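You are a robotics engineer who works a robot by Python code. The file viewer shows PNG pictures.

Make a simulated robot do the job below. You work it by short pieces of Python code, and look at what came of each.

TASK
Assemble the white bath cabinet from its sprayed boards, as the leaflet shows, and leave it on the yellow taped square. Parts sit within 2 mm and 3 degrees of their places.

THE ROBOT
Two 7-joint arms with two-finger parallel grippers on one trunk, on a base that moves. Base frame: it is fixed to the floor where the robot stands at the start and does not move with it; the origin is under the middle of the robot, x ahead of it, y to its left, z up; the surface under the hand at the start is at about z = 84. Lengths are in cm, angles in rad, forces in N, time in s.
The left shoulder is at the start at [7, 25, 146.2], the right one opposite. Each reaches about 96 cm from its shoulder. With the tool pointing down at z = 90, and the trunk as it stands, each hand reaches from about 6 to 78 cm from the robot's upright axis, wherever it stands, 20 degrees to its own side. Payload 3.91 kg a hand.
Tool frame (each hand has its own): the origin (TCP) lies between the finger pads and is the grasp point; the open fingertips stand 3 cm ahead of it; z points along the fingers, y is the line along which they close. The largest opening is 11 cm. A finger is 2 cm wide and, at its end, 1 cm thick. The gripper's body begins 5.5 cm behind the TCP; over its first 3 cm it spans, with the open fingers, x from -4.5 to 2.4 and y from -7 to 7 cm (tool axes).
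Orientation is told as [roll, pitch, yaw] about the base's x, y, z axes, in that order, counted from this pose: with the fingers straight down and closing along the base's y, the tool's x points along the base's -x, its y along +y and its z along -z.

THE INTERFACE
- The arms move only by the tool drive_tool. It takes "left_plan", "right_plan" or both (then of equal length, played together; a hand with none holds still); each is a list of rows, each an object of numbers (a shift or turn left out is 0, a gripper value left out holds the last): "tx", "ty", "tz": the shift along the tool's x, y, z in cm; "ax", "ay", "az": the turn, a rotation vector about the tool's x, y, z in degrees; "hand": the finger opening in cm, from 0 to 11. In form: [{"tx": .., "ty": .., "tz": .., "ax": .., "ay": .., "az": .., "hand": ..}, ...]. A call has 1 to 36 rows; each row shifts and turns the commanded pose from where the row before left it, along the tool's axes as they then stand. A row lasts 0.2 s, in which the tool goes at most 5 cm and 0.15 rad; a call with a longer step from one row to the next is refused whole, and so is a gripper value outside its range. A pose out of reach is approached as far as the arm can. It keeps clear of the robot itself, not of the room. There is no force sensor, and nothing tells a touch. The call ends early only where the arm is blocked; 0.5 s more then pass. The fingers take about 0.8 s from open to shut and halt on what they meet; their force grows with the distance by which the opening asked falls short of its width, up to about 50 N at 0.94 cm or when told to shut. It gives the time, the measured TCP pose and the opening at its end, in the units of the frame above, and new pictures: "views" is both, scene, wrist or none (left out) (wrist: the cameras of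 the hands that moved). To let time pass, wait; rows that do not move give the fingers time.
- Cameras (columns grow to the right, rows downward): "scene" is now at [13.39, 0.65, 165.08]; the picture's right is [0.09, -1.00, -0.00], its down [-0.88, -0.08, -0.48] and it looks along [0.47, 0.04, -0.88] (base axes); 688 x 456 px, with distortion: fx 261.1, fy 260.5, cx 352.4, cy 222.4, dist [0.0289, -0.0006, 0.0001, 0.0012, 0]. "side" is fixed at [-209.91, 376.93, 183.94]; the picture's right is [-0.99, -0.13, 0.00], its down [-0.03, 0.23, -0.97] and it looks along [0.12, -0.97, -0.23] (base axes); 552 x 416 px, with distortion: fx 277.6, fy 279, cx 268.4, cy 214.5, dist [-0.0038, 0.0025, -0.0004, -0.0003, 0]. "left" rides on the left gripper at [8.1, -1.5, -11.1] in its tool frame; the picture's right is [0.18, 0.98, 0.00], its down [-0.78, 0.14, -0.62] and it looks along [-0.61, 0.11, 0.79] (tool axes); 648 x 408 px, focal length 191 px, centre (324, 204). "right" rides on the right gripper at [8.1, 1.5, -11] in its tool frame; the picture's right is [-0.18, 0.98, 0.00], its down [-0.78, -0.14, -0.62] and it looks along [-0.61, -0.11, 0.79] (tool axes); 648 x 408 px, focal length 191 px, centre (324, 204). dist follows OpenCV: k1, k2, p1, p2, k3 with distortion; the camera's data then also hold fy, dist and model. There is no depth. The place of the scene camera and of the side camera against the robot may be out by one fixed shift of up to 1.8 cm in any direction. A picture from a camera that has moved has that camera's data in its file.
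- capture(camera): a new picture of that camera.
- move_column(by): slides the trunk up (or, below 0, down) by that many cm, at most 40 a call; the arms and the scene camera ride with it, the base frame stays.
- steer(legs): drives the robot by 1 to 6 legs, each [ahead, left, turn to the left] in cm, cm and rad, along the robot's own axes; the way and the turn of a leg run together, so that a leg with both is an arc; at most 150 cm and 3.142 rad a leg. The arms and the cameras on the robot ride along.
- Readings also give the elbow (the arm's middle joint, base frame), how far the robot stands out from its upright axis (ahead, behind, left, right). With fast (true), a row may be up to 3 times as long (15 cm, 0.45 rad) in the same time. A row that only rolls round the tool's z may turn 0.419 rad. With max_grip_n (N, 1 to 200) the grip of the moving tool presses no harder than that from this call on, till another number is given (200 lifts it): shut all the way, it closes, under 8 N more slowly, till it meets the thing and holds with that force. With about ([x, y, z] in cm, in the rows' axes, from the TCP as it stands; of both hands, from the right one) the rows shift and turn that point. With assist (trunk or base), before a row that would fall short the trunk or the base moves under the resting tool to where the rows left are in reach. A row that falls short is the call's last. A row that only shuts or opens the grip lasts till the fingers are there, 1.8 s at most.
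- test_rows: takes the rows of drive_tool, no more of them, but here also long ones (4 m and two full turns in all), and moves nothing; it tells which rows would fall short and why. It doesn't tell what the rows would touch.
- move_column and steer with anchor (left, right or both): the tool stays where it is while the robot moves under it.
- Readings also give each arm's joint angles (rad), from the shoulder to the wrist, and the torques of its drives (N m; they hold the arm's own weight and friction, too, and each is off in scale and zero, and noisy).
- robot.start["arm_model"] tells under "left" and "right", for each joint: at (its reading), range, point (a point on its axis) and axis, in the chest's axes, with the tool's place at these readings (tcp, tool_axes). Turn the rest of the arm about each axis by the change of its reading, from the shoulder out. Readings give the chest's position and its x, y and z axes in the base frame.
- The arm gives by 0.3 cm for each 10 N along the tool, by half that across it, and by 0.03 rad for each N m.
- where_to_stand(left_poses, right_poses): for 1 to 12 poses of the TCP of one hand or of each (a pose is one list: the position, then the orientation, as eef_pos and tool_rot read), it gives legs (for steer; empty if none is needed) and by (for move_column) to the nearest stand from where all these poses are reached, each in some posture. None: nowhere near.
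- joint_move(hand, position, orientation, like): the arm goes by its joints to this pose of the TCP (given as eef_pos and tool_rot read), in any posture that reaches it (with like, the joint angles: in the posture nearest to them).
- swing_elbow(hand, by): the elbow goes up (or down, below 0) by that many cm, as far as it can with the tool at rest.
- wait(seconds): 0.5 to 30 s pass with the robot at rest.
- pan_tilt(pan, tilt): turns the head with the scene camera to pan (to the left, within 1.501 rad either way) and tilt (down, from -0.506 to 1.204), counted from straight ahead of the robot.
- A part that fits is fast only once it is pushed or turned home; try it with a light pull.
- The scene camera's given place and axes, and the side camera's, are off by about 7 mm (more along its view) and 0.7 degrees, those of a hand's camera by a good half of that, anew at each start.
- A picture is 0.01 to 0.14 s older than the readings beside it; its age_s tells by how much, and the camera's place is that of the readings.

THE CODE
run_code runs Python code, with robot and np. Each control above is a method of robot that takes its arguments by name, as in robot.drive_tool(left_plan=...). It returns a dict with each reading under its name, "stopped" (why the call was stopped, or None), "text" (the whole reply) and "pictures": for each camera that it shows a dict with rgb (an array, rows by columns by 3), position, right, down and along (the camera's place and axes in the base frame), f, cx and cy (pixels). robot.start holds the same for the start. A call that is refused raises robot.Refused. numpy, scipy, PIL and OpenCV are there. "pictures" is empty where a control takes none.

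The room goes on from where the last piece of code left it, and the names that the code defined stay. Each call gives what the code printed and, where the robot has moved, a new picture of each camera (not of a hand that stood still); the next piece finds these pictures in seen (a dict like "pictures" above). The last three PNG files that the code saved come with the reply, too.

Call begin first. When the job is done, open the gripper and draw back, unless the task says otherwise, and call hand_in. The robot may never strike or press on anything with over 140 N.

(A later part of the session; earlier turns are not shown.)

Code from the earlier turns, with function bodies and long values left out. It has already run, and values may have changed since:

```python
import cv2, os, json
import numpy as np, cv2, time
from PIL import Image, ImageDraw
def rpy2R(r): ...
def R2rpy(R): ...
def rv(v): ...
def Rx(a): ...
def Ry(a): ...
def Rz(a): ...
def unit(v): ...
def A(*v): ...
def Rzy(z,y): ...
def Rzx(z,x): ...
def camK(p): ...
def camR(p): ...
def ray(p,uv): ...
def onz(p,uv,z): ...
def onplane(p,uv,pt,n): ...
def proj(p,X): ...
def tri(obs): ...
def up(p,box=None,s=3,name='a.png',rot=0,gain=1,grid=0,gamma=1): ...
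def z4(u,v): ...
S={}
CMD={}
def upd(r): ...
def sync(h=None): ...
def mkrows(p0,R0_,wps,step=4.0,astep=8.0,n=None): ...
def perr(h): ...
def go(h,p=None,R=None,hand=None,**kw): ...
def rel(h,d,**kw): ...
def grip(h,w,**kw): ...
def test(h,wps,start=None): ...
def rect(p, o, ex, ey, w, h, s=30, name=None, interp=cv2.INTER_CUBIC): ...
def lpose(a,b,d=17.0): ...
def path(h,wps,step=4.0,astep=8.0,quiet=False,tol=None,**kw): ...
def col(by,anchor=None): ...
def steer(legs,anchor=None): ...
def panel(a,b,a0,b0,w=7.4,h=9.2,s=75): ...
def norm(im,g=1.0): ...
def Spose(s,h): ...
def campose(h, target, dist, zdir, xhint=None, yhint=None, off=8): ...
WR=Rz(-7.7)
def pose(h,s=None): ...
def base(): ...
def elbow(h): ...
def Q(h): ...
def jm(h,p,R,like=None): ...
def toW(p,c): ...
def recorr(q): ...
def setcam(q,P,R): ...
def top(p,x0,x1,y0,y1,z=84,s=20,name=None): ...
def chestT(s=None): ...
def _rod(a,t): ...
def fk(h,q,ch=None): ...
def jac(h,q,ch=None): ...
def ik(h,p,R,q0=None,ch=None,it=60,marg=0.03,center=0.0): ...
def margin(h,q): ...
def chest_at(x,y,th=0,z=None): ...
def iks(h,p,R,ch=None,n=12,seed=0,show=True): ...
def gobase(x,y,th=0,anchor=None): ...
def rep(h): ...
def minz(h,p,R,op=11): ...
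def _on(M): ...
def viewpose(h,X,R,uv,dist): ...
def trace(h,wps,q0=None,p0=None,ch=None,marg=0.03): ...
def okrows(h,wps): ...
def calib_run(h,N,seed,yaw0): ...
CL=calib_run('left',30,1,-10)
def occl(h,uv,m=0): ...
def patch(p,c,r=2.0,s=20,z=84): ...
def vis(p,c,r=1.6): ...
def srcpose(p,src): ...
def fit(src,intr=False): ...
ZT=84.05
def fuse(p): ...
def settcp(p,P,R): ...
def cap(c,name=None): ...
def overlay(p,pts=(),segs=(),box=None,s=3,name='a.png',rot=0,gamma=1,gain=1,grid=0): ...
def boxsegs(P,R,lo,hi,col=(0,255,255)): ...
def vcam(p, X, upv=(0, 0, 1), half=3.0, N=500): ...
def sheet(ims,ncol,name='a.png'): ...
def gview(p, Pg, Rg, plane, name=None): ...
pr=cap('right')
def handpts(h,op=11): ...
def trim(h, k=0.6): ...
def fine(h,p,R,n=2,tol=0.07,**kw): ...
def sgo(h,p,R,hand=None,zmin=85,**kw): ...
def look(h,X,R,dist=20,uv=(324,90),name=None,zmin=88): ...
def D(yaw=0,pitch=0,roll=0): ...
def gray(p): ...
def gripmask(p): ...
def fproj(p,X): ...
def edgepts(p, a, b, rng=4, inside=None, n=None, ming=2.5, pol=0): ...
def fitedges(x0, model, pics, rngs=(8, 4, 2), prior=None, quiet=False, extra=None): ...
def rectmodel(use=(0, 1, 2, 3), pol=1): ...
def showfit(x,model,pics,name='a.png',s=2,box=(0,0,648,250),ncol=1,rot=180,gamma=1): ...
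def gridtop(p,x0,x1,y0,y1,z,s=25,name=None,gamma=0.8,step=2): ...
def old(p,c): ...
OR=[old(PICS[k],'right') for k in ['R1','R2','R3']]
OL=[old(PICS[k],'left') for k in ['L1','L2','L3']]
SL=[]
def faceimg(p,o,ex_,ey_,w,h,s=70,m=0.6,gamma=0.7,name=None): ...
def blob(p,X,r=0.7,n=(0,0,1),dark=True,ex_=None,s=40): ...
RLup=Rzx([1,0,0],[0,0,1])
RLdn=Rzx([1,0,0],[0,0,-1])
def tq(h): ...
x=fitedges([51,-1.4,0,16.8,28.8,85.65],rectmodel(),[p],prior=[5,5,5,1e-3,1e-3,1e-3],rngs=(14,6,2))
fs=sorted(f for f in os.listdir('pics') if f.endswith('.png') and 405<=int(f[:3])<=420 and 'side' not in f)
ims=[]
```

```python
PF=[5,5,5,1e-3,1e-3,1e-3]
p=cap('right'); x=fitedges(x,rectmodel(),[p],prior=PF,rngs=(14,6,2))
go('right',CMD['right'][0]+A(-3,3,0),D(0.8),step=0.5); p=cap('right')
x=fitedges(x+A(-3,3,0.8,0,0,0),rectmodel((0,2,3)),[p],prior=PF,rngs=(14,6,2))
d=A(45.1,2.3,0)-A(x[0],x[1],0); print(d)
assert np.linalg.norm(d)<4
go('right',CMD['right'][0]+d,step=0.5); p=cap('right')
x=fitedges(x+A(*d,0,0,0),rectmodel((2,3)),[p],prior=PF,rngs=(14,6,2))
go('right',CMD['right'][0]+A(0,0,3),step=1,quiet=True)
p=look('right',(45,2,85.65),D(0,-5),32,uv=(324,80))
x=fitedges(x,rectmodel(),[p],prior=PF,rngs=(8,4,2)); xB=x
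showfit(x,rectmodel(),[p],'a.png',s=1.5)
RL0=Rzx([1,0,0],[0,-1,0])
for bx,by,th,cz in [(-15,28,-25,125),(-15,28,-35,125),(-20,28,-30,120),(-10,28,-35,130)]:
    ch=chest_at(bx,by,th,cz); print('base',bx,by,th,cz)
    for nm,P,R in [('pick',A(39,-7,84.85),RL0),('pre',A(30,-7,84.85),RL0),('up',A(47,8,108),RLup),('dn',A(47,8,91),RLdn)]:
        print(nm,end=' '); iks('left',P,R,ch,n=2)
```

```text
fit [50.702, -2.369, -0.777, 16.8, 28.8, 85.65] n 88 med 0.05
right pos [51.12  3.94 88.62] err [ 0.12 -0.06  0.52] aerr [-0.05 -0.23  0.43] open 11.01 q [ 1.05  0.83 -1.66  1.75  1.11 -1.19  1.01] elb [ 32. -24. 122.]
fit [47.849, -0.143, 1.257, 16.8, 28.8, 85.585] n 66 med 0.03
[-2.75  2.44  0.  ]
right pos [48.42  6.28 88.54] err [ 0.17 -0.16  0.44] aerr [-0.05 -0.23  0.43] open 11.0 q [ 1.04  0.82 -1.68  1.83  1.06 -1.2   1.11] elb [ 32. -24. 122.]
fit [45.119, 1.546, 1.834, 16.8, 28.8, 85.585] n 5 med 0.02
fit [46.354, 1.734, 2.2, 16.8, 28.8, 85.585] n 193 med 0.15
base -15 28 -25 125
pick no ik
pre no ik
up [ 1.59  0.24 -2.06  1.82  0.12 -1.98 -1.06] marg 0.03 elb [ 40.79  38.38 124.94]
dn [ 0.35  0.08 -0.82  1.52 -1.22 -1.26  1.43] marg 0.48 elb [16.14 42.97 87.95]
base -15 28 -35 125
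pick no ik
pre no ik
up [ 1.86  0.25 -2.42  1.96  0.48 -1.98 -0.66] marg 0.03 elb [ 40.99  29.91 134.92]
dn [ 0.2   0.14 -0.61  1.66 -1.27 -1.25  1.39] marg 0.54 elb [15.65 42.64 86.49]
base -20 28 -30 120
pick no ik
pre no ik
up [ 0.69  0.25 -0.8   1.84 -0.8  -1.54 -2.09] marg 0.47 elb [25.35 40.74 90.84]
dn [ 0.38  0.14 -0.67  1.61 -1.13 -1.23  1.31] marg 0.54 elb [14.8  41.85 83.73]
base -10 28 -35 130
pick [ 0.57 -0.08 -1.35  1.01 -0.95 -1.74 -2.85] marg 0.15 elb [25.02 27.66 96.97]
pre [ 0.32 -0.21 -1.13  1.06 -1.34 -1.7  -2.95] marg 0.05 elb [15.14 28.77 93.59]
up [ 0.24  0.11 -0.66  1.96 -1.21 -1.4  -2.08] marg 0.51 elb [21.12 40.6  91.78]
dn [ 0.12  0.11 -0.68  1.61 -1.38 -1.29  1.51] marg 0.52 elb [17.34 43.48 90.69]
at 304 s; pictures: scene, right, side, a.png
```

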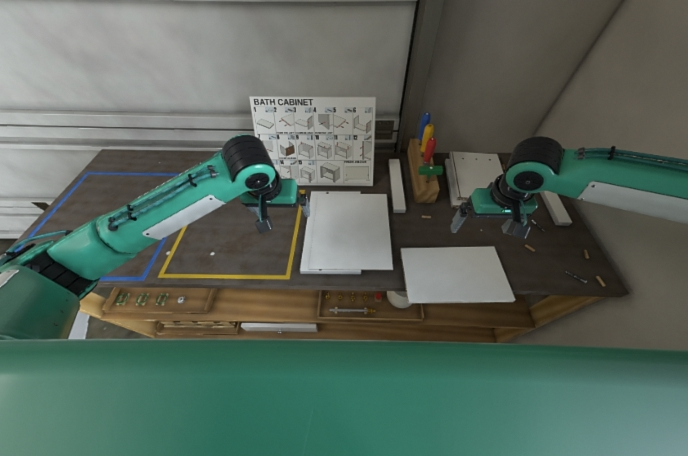

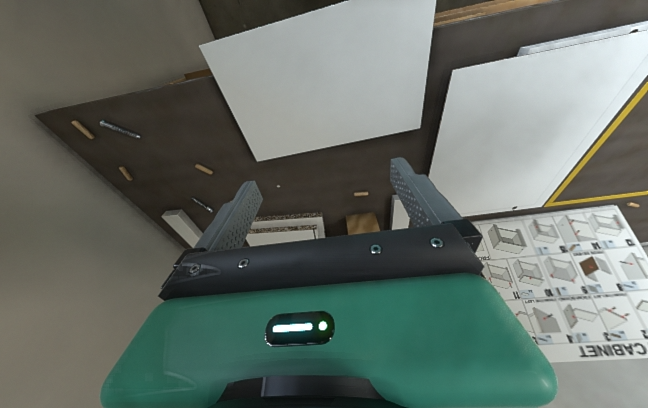

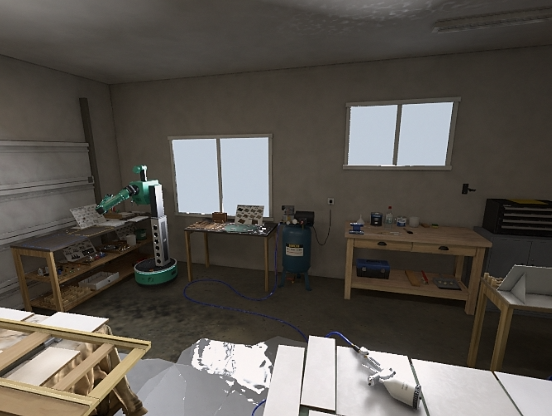

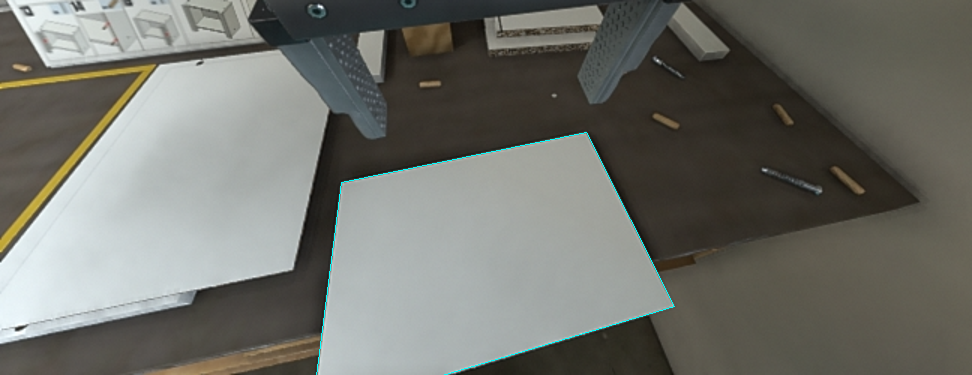

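```python
def best(h,P,R,ch,seeds):
    out=[]
    for q0 in seeds:
        q,e=ik(h,P,R,q0,ch,it=50,center=0.6)
        if e<0.2: out.append((margin(h,q).min(),q))
    return max(out,key=lambda t:t[0]) if out else (-1,None)
sB=[A(0.6,0.2,-1,1.3,2.0,1.3,0),A(1.0,0.3,-1.5,1.3,2.3,1.5,0.5)]
t=time.time(); res=[]
for bx in [-20,-12,-5]:
  for by in [16,22,28]:
    for th in [-15,-30,-45]:
      for cz in [120,132]:
        ch=chest_at(bx,by,th,cz)
        m=[best('left',P,R,ch,sB[:1]) for P,R in [(A(38.7,-7,84.85),RL0),(A(31,-7,84.85),RL0)]]
        res.append((min(a[0] for a in m),bx,by,th,cz,m[0][1]))
print(time.time()-t)
for r in sorted(res,key=lambda t:-t[0])[:14]: print(np.round(r[0],2),r[1:5],r[5],fk('left',r[5],chest_at(*r[1:5]))[2][3])
```

```text
1.843677043914795
0.42 (-20, 16, -45, 120) [ 0.05  0.07 -0.41  1.73  1.72  1.22 -0.19] [ 6.62 27.34 80.24]
0.42 (-20, 16, -45, 132) [ 0.06  0.06 -0.44  1.39  1.6   1.21  0.16] [ 6.69 26.88 92.27]
0.37 (-12, 16, -45, 120) [-0.04  0.02 -0.53  1.8   1.62  1.32 -0.19] [10.54 28.56 80.01]
0.36 (-20, 22, -45, 120) [ 0.18  0.01 -0.48  1.57  1.71  1.27 -0.16] [ 8.59 28.13 81.03]
0.36 (-12, 16, -45, 132) [-0.04  0.01 -0.53  1.47  1.53  1.32  0.14] [10.6  28.18 92.01]
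0.36 (-20, 16, -30, 120) [ 0.22 -0.01 -0.69  1.54  1.76  1.22 -0.16] [ 6.77 27.54 81.44]
0.35 (-20, 22, -45, 132) [ 0.19 -0.   -0.5   1.22  1.61  1.27  0.18] [ 8.64 27.35 93.17]
0.35 (-20, 16, -30, 132) [ 0.24 -0.03 -0.73  1.18  1.64  1.22  0.2 ] [ 6.82 26.6  93.63]
0.31 (-12, 16, -30, 120) [ 0.11 -0.04 -0.78  1.63  1.67  1.31 -0.18] [10.08 28.51 80.58]
0.31 (-5, 16, -45, 120) [-0.12 -0.03 -0.64  1.83  1.51  1.41 -0.18] [13.79 29.27 80.19]
0.31 (-12, 16, -30, 132) [ 0.12 -0.06 -0.79  1.29  1.58  1.31  0.16] [10.12 27.91 92.67]
0.3 (-5, 16, -45, 132) [-0.11 -0.03 -0.61  1.49  1.46  1.41  0.15] [13.95 28.85 92.18]
0.3 (-20, 28, -45, 120) [ 0.31 -0.05 -0.54  1.39  1.72  1.33 -0.12] [10.5  28.81 82.67]
0.3 (-12, 22, -45, 120) [ 0.09 -0.04 -0.59  1.64  1.62  1.38 -0.18] [12.51 29.07 80.47]
at 304 s; pictures: none, as the robot has not moved
```

```python
ps=cap('side')
for uv in [(190,281),(267,292),(208,270),(185,292),(190,298)]: print(uv,onz(ps,uv,0))
for uv in [(186,229),(268,235),(203,221)]: print(uv,onz(ps,uv,80))
segs=[(A(-12+29*np.cos(a),24+29*np.sin(a),0),A(-12+29*np.cos(a+.3),24+29*np.sin(a+.3),0)) for a in np.arange(0,6.3,.3)]
overlay(ps,segs=segs,box=(60,140,320,330),s=5,gamma=.7);
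```

```text
(190, 281) [-54.39  19.31   0.  ]
(267, 292) [-169.94   21.18    0.  ]
(208, 270) [-62.11 -21.56   0.  ]
(185, 292) [-64.57  49.4   -0.  ]
(190, 298) [-79.01  61.38   0.  ]
(186, 229) [-58.63  26.94  80.  ]
(268, 235) [-172.18   24.33   80.  ]
(203, 221) [-60.19 -17.79  80.  ]
at 304 s; pictures: a.png
```

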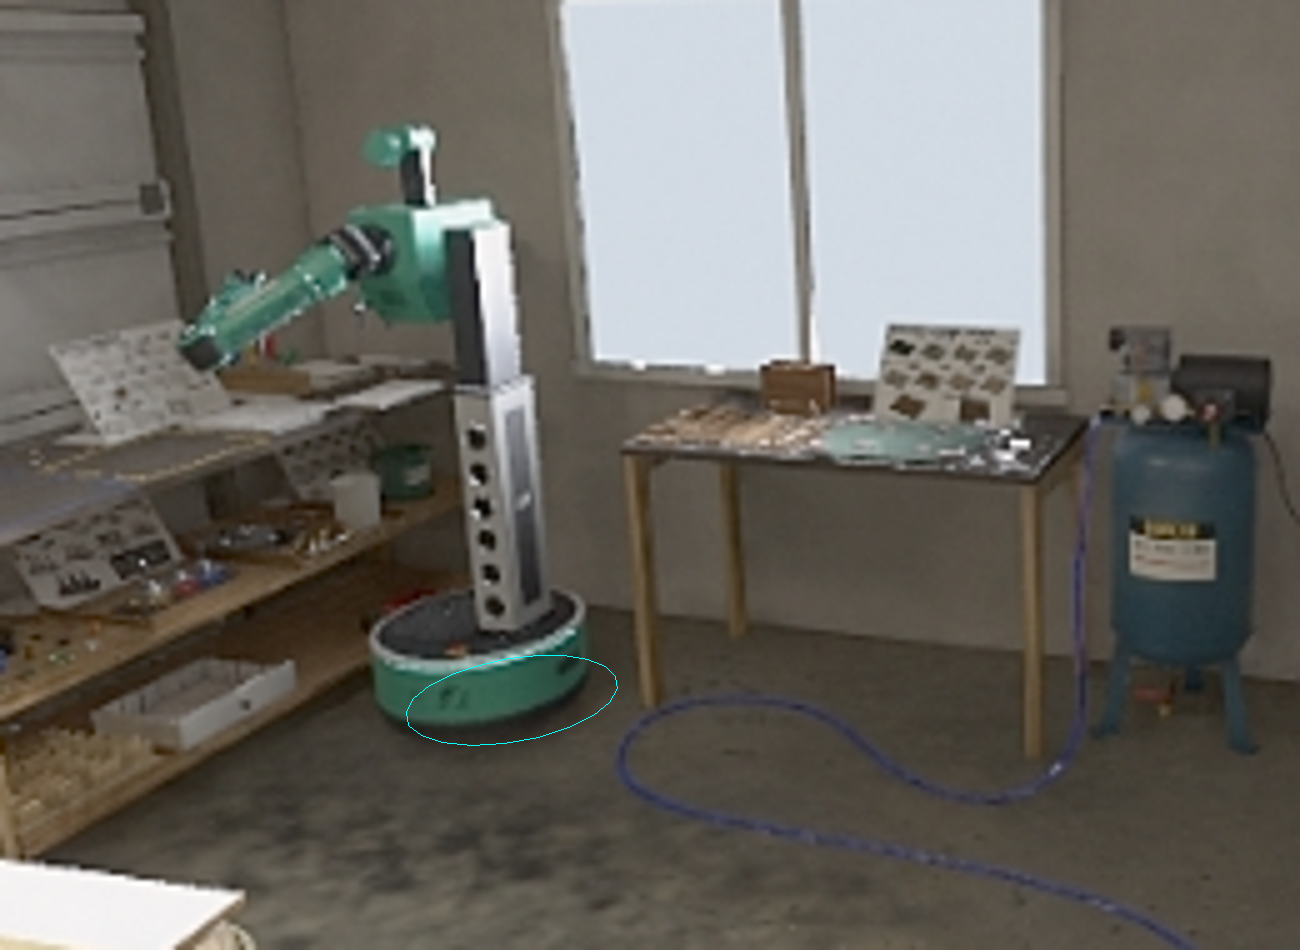

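```python
def rf(x,y,z):
    b=base(); return A(b[0],b[1],0)+Rz(b[2])@A(x,y,z)
def RR(R): return Rz(base()[2])@R
go('right',rf(50,-22,116),RR(D(0,-25)),quiet=True); go('left',rf(50,25,116),RR(D(0,-25)),quiet=True)
gobase(-12,25,-35); col(-5)
print(elbow('right'),pose('right')[0],pose('left')[0])
go('right',A(35,-28,120),D(-10,-25))
```

```text
STOPPED: stopped in leg 2: the robot was blocked (the scanner: something stands in an arm's way); the commanded pose is now the measured one
 base [-8.47, 26.33, -0.329]
baseW [-11.92  24.96 -11.15]
 chest [-8.26, 26.17, 131.9]
[  7.24 -36.64 128.14] [ 33.07  -6.09 111.16] [ 42.11  40.22 111.02]
STOPPED: stopped in row 2 (right hand): the arm was blocked; the commanded pose is now the measured one
clock: 313.7
left_eef_pos: [47.18, 34.42, 110.94]
left_tool_rot: [-0.005, -0.436, -0.331]
left_opening: 10.98
left_joint angles: [0.827, 0.956, -0.824, 2.306, 0.929, -1.707, 1.051]
left_joint torques: [17.57, 6.34, 14.3, 0.79, -0.43, 0.1, -0.47]
left_elbow: [34.11, 71.59, 116.6]
right_eef_pos: [31.82, -11.54, 111.5]
right_tool_rot: [0.002, -0.434, -0.329]
right_opening: 11.01
right_joint angles: [1.408, 1.011, -1.487, 2.299, 1.052, -1.464, 1.304]
right_joint torques: [15.44, 1.45, 8.64, 0.53, -0
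right pos [ 33.08  -7.17 111.5 ] err [-1.92 20.83 -8.5 ] aerr [ 0.13  0.11 -1.1 ] open 11.01 q [ 1.41  1.01 -1.49  2.3   1.05 -1.46  1.3 ] elb [  6. -38. 128.]
Traceback (most recent call last):
  File "code40", line 8, in <module>
    go('right',A(35,-28,120),D(-10,-25))
    ~~^^^^^^^^^^^^^^^^^^^^^^^^^^^^^^^^^^
RuntimeError: stopped
at 314 s; pictures: scene, right, left, side
```

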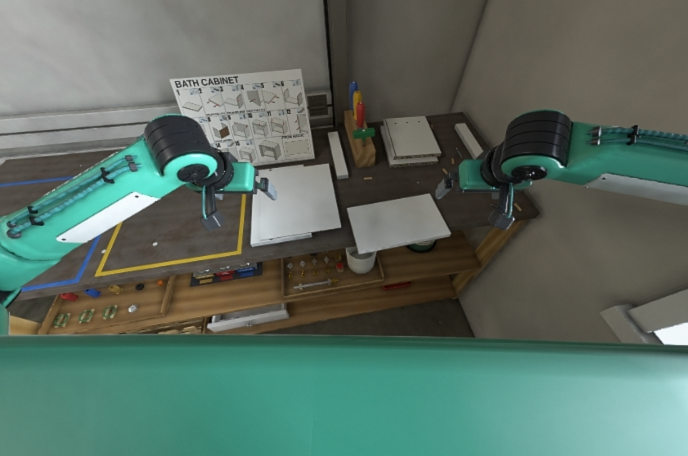

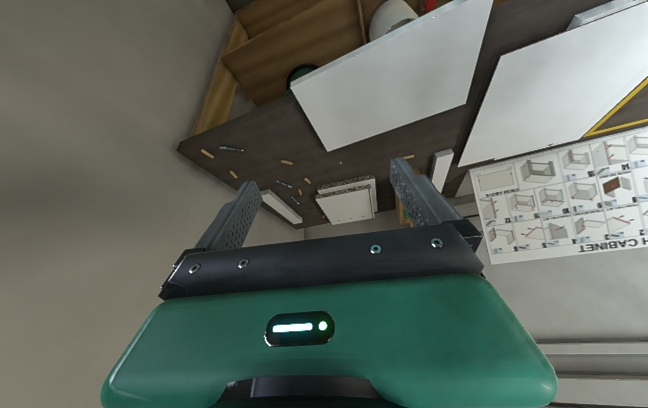

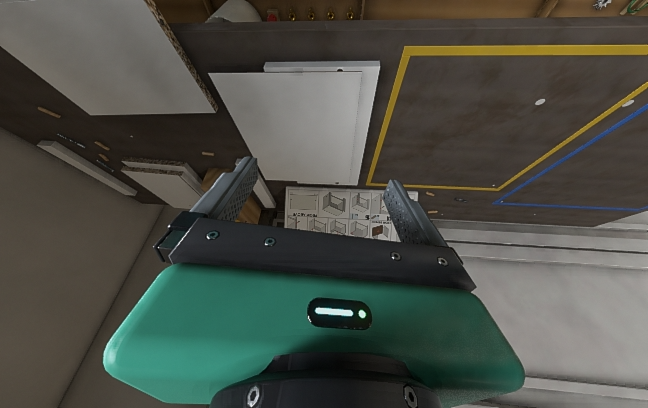

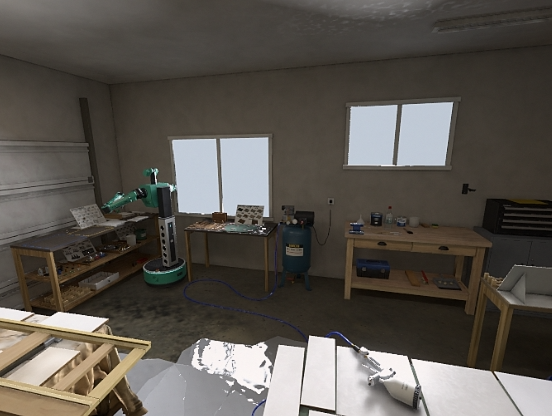

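```python
print(S['right_joint torques'])
lib9=r'''
def steer(legs,anchor=None):
    kw={} if anchor is None else {'anchor':anchor}
    r=upd(robot.steer(legs=[[float(x) for x in l] for l in legs],**kw)); sync()
    if r.get('stopped'): print(base()); raise RuntimeError('base stopped')
    return r
def col(by,anchor=None):
    kw={} if anchor is None else {'anchor':anchor}
    r=upd(robot.move_column(by=float(by),**kw)); sync(); print('chest z',S['chest position'][2])
    if r.get('stopped'): raise RuntimeError('column stopped')
    return r
def colto(z,anchor=None):
    if abs(z-S['chest position'][2])>0.8: col(z-S['chest position'][2],anchor)
WALLY=-34.5
def wallcheck(h,poses):
    if h!='right' or fk(h,Q(h))[2][1][1]-39.8>WALLY-1.5: return None
    q=Q(h); e0=elbow(h)[1]; m=99
    for p,R in poses:
        q,e=ik(h,p,R,q,it=8); m=min(m,fk(h,q)[2][3][1])
    if m<WALLY and m<e0-0.3: print('WALL: elbow would reach',m); raise RuntimeError('wall')
    return m
def path(h,wps,step=4.0,astep=8.0,quiet=False,**kw):
    rows,poses=mkrows(*CMD[h],wps,step,astep)
    m=wallcheck(h,poses); n=36 if (m is None or m>WALLY+7) else 3
    for i in range(0,len(rows),n):
        if i and n==3: wallcheck(h,poses[i:i+n])
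        r=upd(robot.drive_tool(**{h+'_plan':rows[i:i+n]},**kw))
        CMD[h]=poses[min(i+n,len(rows))-1]
        if r.get('stopped') or 'short' in r['text']:
            print(r['text'][-300:]); rep(h); sync(h); raise RuntimeError('stopped')
    if not quiet: rep(h)
    return r
def swing(h,by):
    r=upd(robot.swing_elbow(hand=h,by=float(by))); print(h,'elbow',elbow(h),Q(h))
'''
open('lib9.py','w').write(lib9); exec(lib9)
gobase(-11,35,base()[2])
print(S['right_joint torques'],elbow('right'))
go('right',rf(62,-25,114),RR(D(0,-45)))
swing('right',-30)
```

```text
[15.44, 1.45, 8.64, 0.53, -0.28, 0.16, 0.02]
baseW [-11.16  35.03 -10.46]
[16.93, 1.44, 8.54, 0.38, -0.37, 0.0, 0.08] [  7.16 -27.46 128.23]
right pos [ 45.05  -1.07 113.66] err [-0.21 -0.26 -0.34] aerr [ 0.22 -0.14 -0.16] open 11.01 q [ 1.38  0.99 -1.48  2.11  0.71 -1.24  1.25] elb [  8. -27. 128.]
right elbow [ 9.2  -2.03 97.85] [ 0.47  0.2  -0.13  2.12  0.15 -1.77  0.22]
at 319 s; pictures: scene, right, left, side
```

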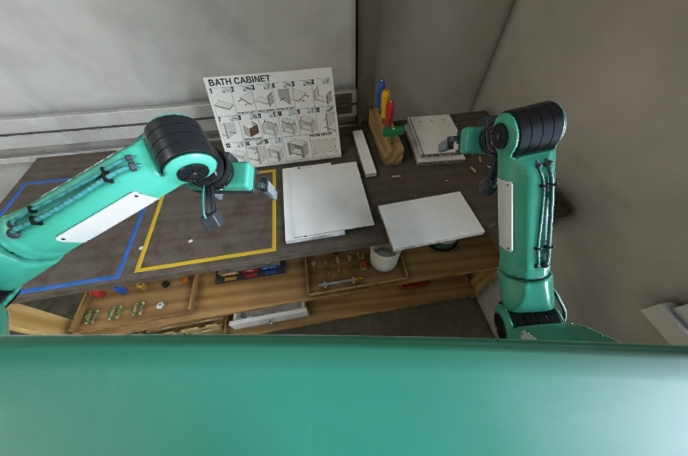

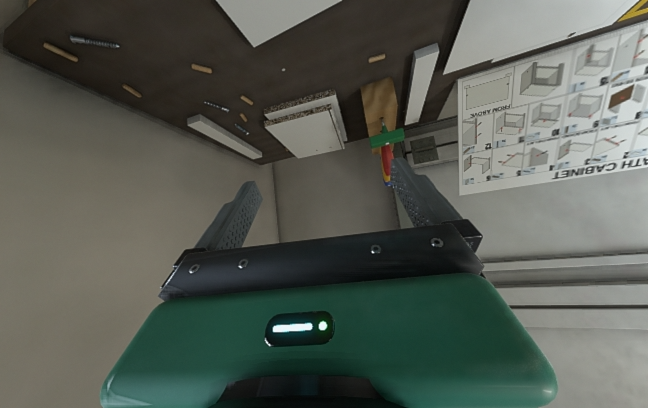

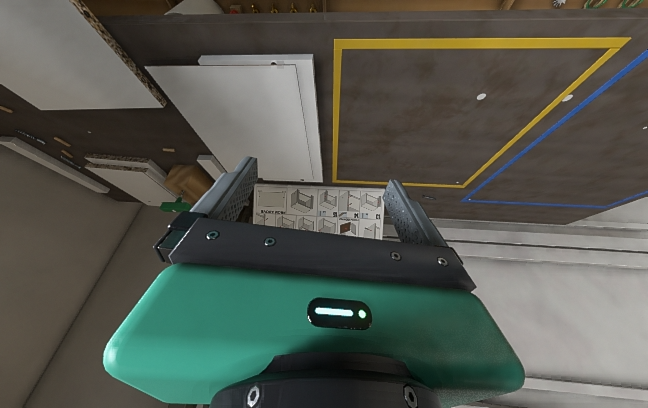

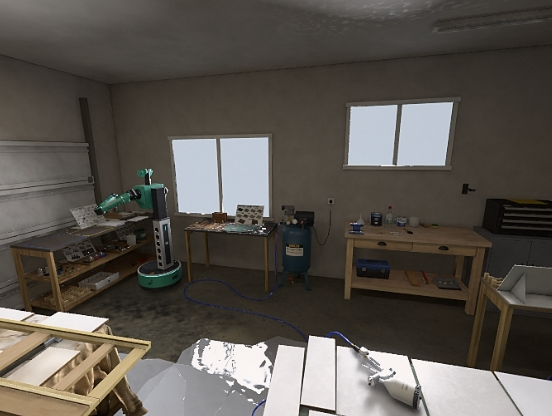

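```python
gobase(-12,26,-32); print(elbow('right'),pose('right')[0])
m,q=best('left',A(33,0,98),RL0,chestT(),sB); print(m,q)
m2,q2=best('left',A(38.7,-7,84.85),RL0,chestT(),sB); print(m2,q2)
jm('left',A(33,0,98),RL0,like=q)
```

```text
baseW [-12.02  25.51 -32.29]
[ -6.68 -16.27  98.22] [ 27.14 -28.32 113.68]
0.2961728564099935 [ 0.08 -0.11 -0.84  1.64  1.59  1.41 -0.2 ]
0.2019128913989054 [ 0.33 -0.2  -0.87  0.97  1.66  1.42  0.24]
Traceback (most recent call last):
  File "code42", line 5, in <module>
    jm('left',A(33,0,98),RL0,like=q)
    ~~^^^^^^^^^^^^^^^^^^^^^^^^^^^^^^
Refused: it found no way there; nothing moved
at 322 s; pictures: scene, right, left, side
```

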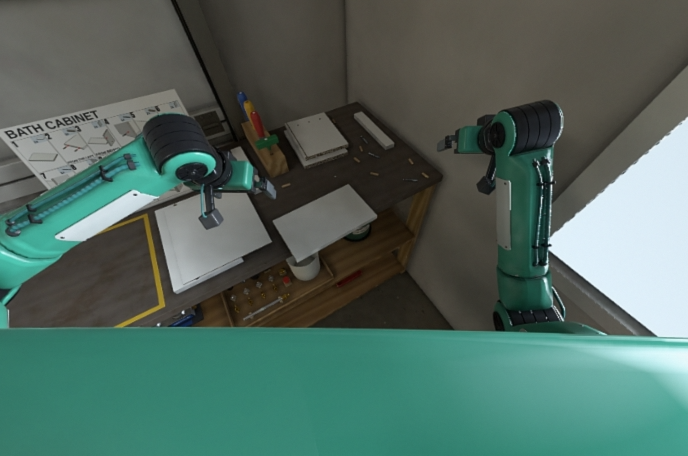

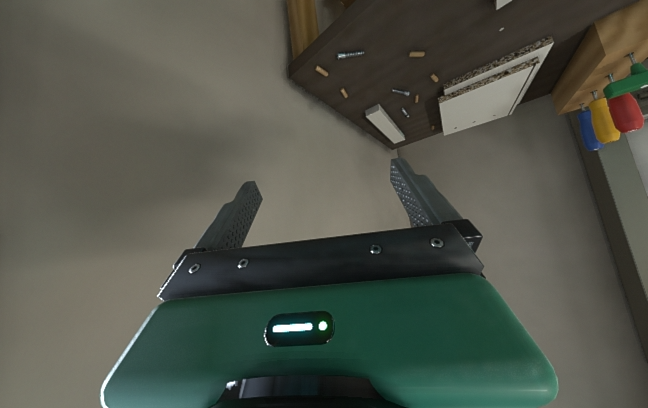

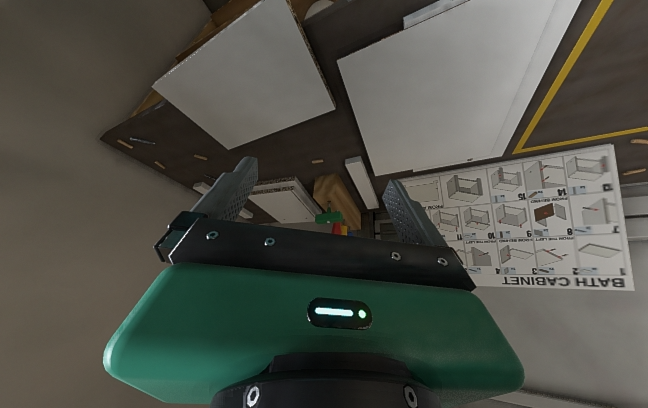

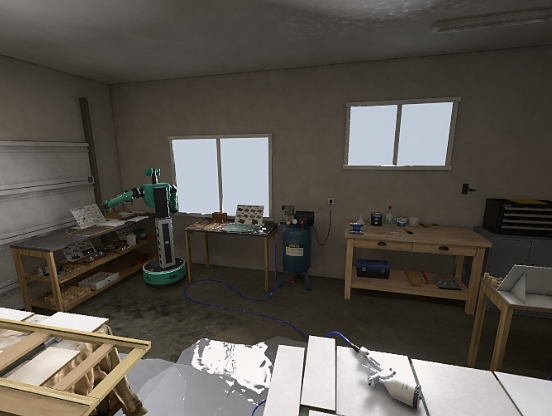

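```python
lib10=r'''
def jshow(h,qs,n=6):
    q0=Q(h)
    for q1 in qs:
        for t in np.linspace(0,1,n+1)[1:]:
            q=q0+(np.array(q1)-q0)*t; p,R,pts,_=fk(h,q); print(p,'z',R[:,2],'x',R[:,0],'minz %.1f'%minz(h,p,R),'elb',np.round(pts[3]),'wr',np.round(pts[5]))
        q0=np.array(q1)
def jpath(h,qs,n=3,zmin=90):
    q0=Q(h)
    for q1 in qs:
        q1=np.array(q1)
        for t in np.linspace(0,1,13):
            p,R,pts,_=fk(h,q0+(q1-q0)*t); H=handpts(h)@R.T+p
            if ((H[:,2]<zmin)&(H[:,0]>38)).any() or H[:,1].min()<-40 or pts[3][1]<WALLY: print('jpath unsafe at',t,p); raise RuntimeError('unsafe')
        q0=q1
    q0=Q(h)
    for q1 in qs:
        q1=np.array(q1)
        for t in np.linspace(0,1,n+1)[1:]:
            q=q0+(q1-q0)*t; p,R,_,_=fk(h,q)
            r=upd(robot.joint_move(hand=h,position=[float(x) for x in WR@p],orientation=[float(x) for x in R2rpy(WR@R)],like=[float(x) for x in q])); sync(h)
            if r.get('stopped'): raise RuntimeError('stopped')
        q0=q1
    rep(h)
'''
open('lib10.py','w').write(lib10); exec(lib10)
m,q=best('left',A(36,10,104),RL0,chestT(),sB); print(m,q)
jshow('left',[q])
```

```text
0.4281222475916439 [-0.05  0.03 -0.71  2.01  1.67  1.29 -0.4 ]
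[ 35.31   8.87 109.4 ] z [-0.02 -0.68 -0.73] x [-0.63  0.58 -0.52] minz 103.8 elb [ 38.  56. 110.] wr [ 36.  22. 123.]
[ 28.55   1.08 113.29] z [-0.25 -0.93 -0.27] x [-0.65  0.36 -0.66] minz 107.3 elb [ 35.  53. 104.] wr [ 33.  19. 118.]
[ 27.51  -2.   118.82] z [-0.13 -0.95  0.27] x [-0.79 -0.06 -0.61] minz 107.9 elb [29. 50. 99.] wr [ 30.  16. 114.]
[ 31.78  -0.79 120.45] z [ 0.3  -0.77  0.57] x [-0.79 -0.53 -0.3 ] minz 104.0 elb [23. 48. 95.] wr [ 26.  14. 110.]
[ 36.59   3.7  114.97] z [ 0.78 -0.43  0.45] x [-0.48 -0.88  0.  ] minz 100.4 elb [15. 46. 93.] wr [ 22.  12. 106.]
[ 36.  10. 104.] z [ 1. -0.  0.] x [ 0. -1. -0.] minz 96.9 elb [ 7. 43. 92.] wr [ 17.  10. 104.]
at 322 s; pictures: none, as the robot has not moved
```

```python
jpath('left',[q],n=3)
RL0=Rz(2.2)@Rzx([1,0,0],[0,-1,0])
sgo('left',A(33,-6,96),RL0,hand=5,zmin=70)
p=cap('left'); pr=cap('right')
x=fitedges(xB,rectmodel(),[p,pr],prior=PF,rngs=(8,4,2)); print(fitedges.info)
showfit(x,rectmodel(),[p,pr],'a.png',s=1.5,box=(0,0,648,300))
```

```text
Traceback (most recent call last):
  File "code44", line 2, in <module>
    jpath('left',[q],n=3)
    ~~~~~^^^^^^^^^^^^^^^^
Refused: it found no way there; nothing moved
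at 324 s; pictures: scene, left, side
```

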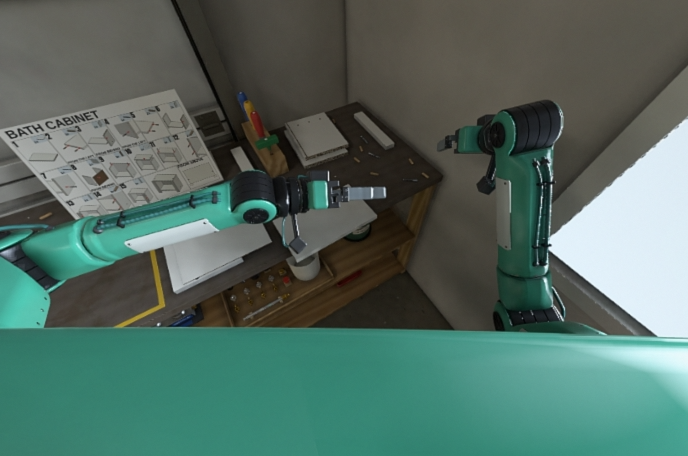

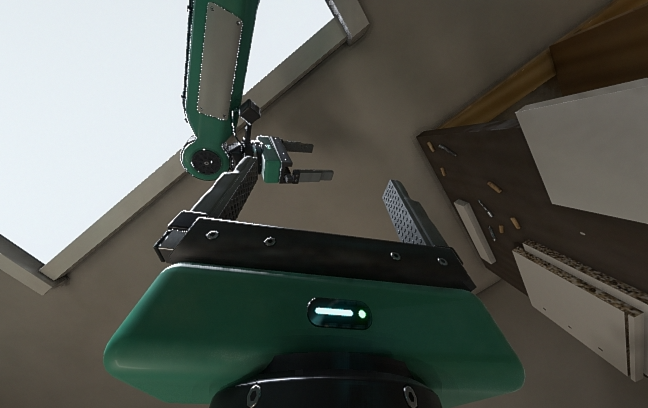

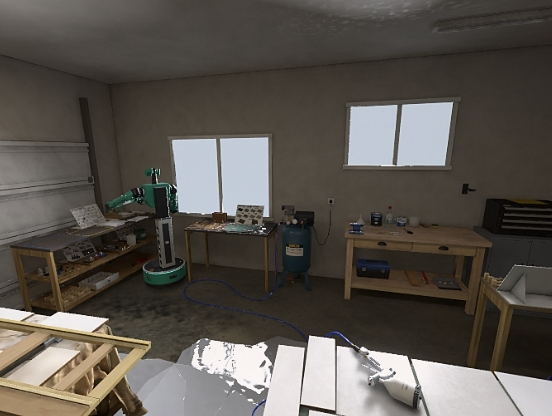

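```python
print(Q('left'),pose('left')[0],fk('left',Q('left'))[0])
def jwps(h,q1,n=10):
    q0=Q(h); return [fk(h,q0+(np.array(q1)-q0)*t)[:2] for t in np.linspace(0,1,n+1)[1:]]
wps=jwps('left',q,12)
print(okrows('left',wps))
```

```text
[ 0.91  0.83 -1.24  2.23  1.04 -0.38  0.89] [ 28.56   1.13 113.12] [ 28.17   1.46 113.54]
(True, 'every row is in reach')
at 324 s; pictures: scene, side
```

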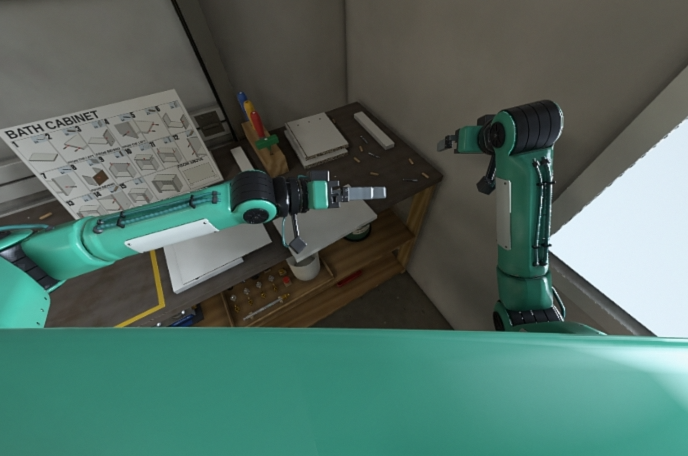

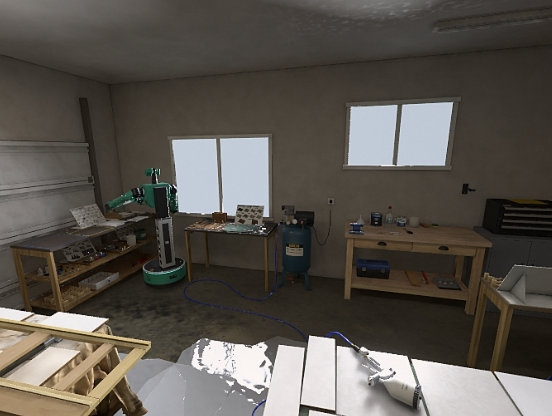

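```python
path('left',wps)
RL0=Rz(2.2)@Rzx([1,0,0],[0,-1,0])
sgo('left',A(33,-6,96),RL0,hand=5,zmin=70)
p=cap('left'); pr=cap('right')
x=fitedges(xB,rectmodel(),[p,pr],prior=PF,rngs=(8,4,2)); print(fitedges.info)
showfit(x,rectmodel(),[p,pr],'a.png',s=1.5,box=(0,0,648,300))
```

```text
left pos [ 36.1    9.76 104.02] err [ 0.14 -0.17  0.03] aerr [ 0.41  0.06 -0.3 ] open 10.98 q [-0.2  -0.16 -0.55  2.03  1.53  1.03 -0.42] elb [-2. 40. 93.]
left pos [32.83 -6.05 96.14] err [-0.17 -0.05  0.14] aerr [ 0.28  0.06 -0.16] open 5.0 q [ 0.27 -0.14 -0.98  1.41  1.71  1.59 -0.11] elb [13. 31. 95.]
fit [46.327, 1.886, 2.284, 16.8, 28.8, 85.586] n 112 med 0.09
[(0, 0, 31, 0.09), (0, 1, 36, 0.25), (0, 2, 42, -0.01), (1, 2, 3, 0.08)]
at 333 s; pictures: scene, left, side, a.png
```

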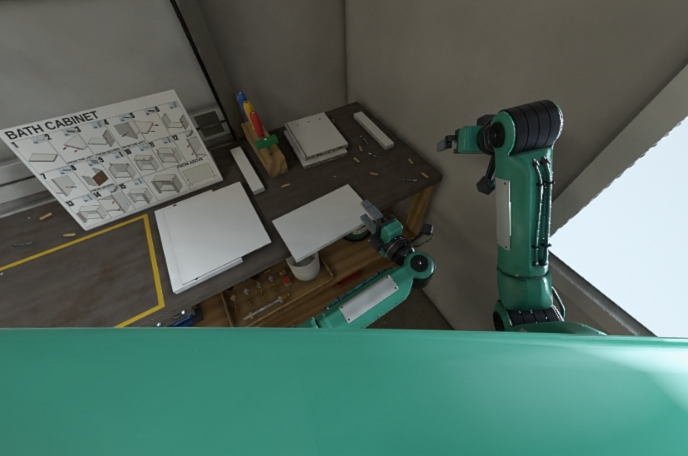

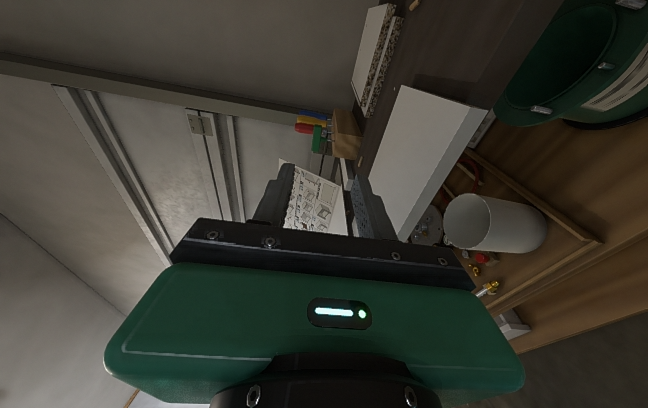

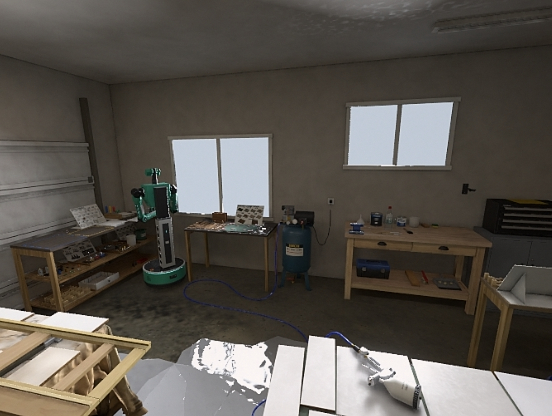

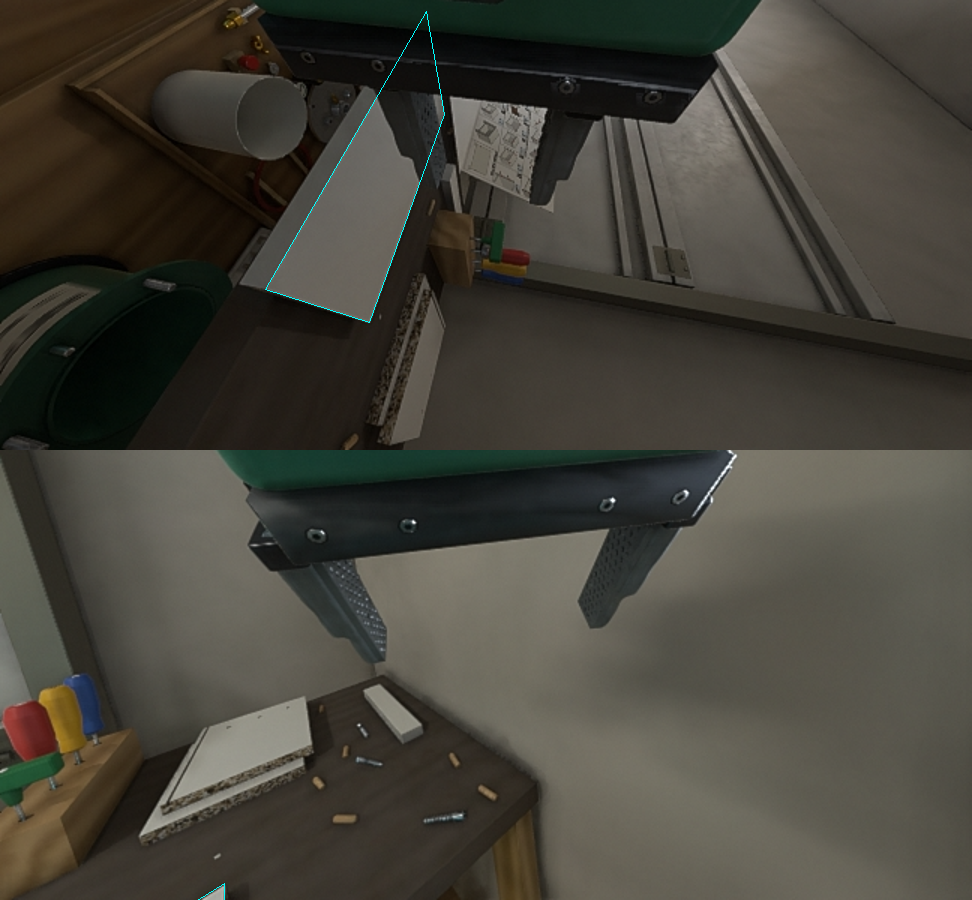

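```python
em=lambda x,p:[(A(x[0],-40,ZT),A(x[1],100,ZT),A(1,0,0),0)]
xe=fitedges([42,42],em,[OR[0],OL[0],SL[2]]+CL[:12],rngs=(4,2)); print(fitedges.info)
xB=x; RB=Rz(xB[2]); RL0=RB@Rzx([1,0,0],[0,-1,0])
G=A(xB[0],xB[1],84.85)+RB@A(-8.4,-14.4+5.5,0); print(G)
print(okrows('left',[(G-5*RB[:,0],RL0),(G+0.5*RB[:,0],RL0)]))
p=fine('left',G-5*RB[:,0],RL0,step=2); rep('left')
overlay(p,segs=boxsegs(A(xB[0],xB[1],84.85),RB,(-8.4,-14.4,-.8),(8.4,14.4,.8))+[(A(xe[0],-30,ZT),A(xe[0],0,ZT),(255,255,0))],box=(180,0,480,260),s=3,rot=-90,gamma=.7);
```

```text
fit [41.954, 41.961] n 1107 med 0.6
[(0, 0, 73, 0.32), (1, 0, 50, -0.65), (2, 0, 193, -0.58), (3, 0, 49, 0.38), (4, 0, 36, 1.86), (5, 0, 93, 0.47), (7, 0, 60, 1.01), (8, 0, 59, -0.91), (10, 0, 58, -0.88), (11, 0, 145, -0.99), (12, 0, 45, -0.59), (13, 0, 125, -0.15), (14, 0, 121, 0.52)]
[38.29 -7.34 84.85]
(True, 'every row is in reach')
left fine [33.35 -7.57 84.78] e [ 0.05 -0.03 -0.07] [-0.11  0.21 -0.25]
left pos [33.32 -7.61 84.83] err [ 0.03 -0.07 -0.02] aerr [-0.12  0.27 -0.3 ] open 5.0 q [ 0.45 -0.15 -1.27  0.98  2.02  1.73  0.28] elb [18. 27. 97.]
at 336 s; pictures: scene, left, side, a.png
```

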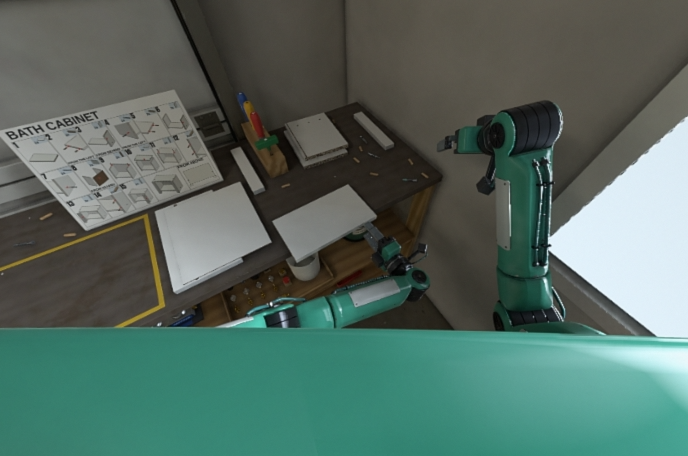

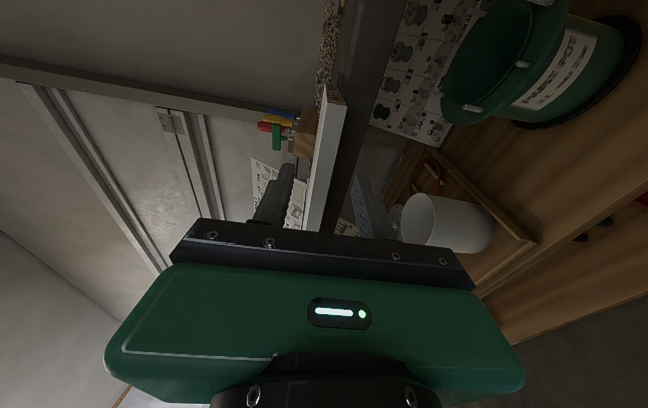

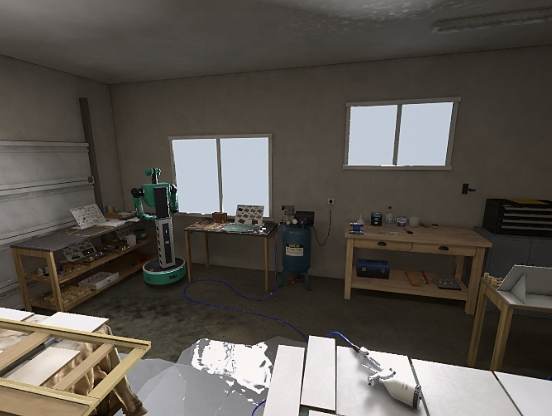

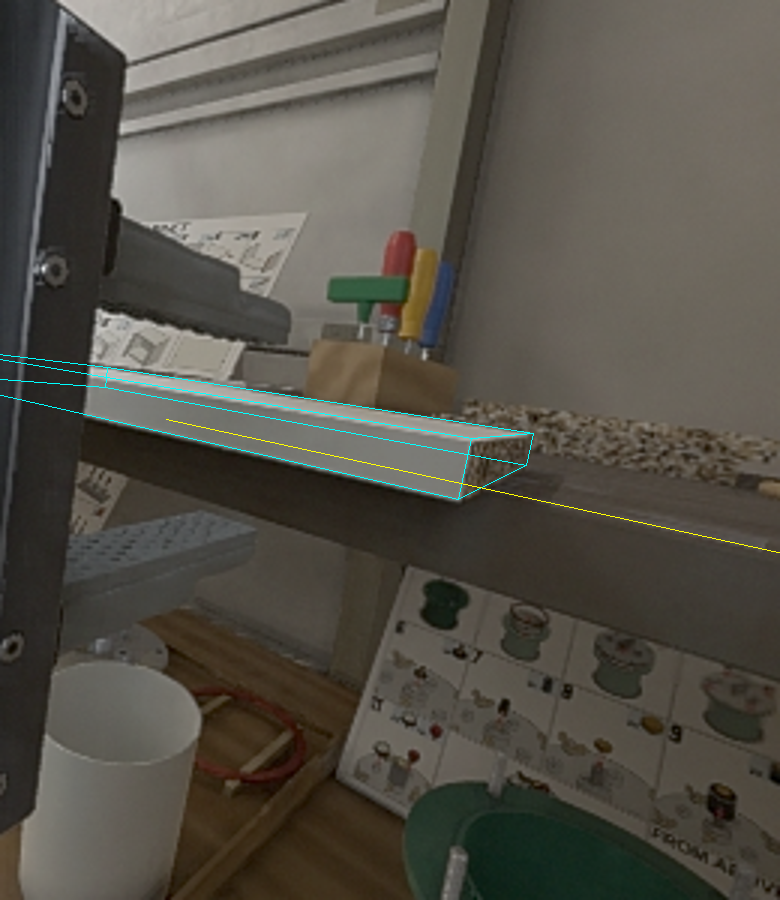

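```python
Pg=G+0.2*RB[:,0]
go('left',Pg,RL0,step=1.5); grip('left',0)
go('left',Pg-2.2*RB[:,0],RL0,step=0.6); grip('left',3.0)
go('left',Pg,RL0,step=1); grip('left',0)
pg=cap('left')
go('left',Pg+A(0,0,3),RL0,step=0.5); print(S['left_opening'])
p=cap('left')
def Bsegs(P,R,c=(0,255,255)): return boxsegs(P,R,(-14.4,-8.4,-.8),(14.4,8.4,.8),c)
# B frame: x = cabinet right, y = cabinet back, z = cabinet up
TB=(A(-8.9,0,6.0),np.c_[[-1,0,0],[0,0,-1],[0,-1,0]].astype(float))
def inW(p,T): P,R=p['tcp'] if isinstance(p,dict) else p; return P+R@T[0],R@T[1]
sheet([overlay(q,segs=Bsegs(*inW(q,TB)),box=(180,0,480,260),s=2.5,rot=-90,gamma=.7,name=None) for q in [pg,p]],2)
```

```text
left pos [38.46 -7.36 84.79] err [-0.02 -0.03 -0.06] aerr [-0.12  0.27 -0.3 ] open 5.0 q [ 0.49 -0.12 -1.22  0.95  2.03  1.64  0.3 ] elb [20. 27. 97.]
left opening 1.59
left pos [36.16 -7.4  84.76] err [-0.13  0.02 -0.09] aerr [-0.17 -0.13 -0.36] open 1.59 q [ 0.47 -0.13 -1.24  0.97  2.02  1.68  0.29] elb [19. 27. 97.]
left opening 2.99
left pos [38.34 -7.37 84.7 ] err [-0.14 -0.04 -0.15] aerr [ 0.01 -0.13  0.16] open 2.99 q [ 0.49 -0.13 -1.22  0.94  2.03  1.65  0.3 ] elb [20. 27. 97.]
left opening 1.6
left pos [38.47 -7.33 87.83] err [-0.02  0.   -0.02] aerr [-0.13  0.27  0.16] open 1.6 q [ 0.5  -0.09 -1.22  1.08  2.04  1.68  0.21] elb [21. 28. 98.]
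1.6
at 343 s; pictures: scene, left, side, a.png
```

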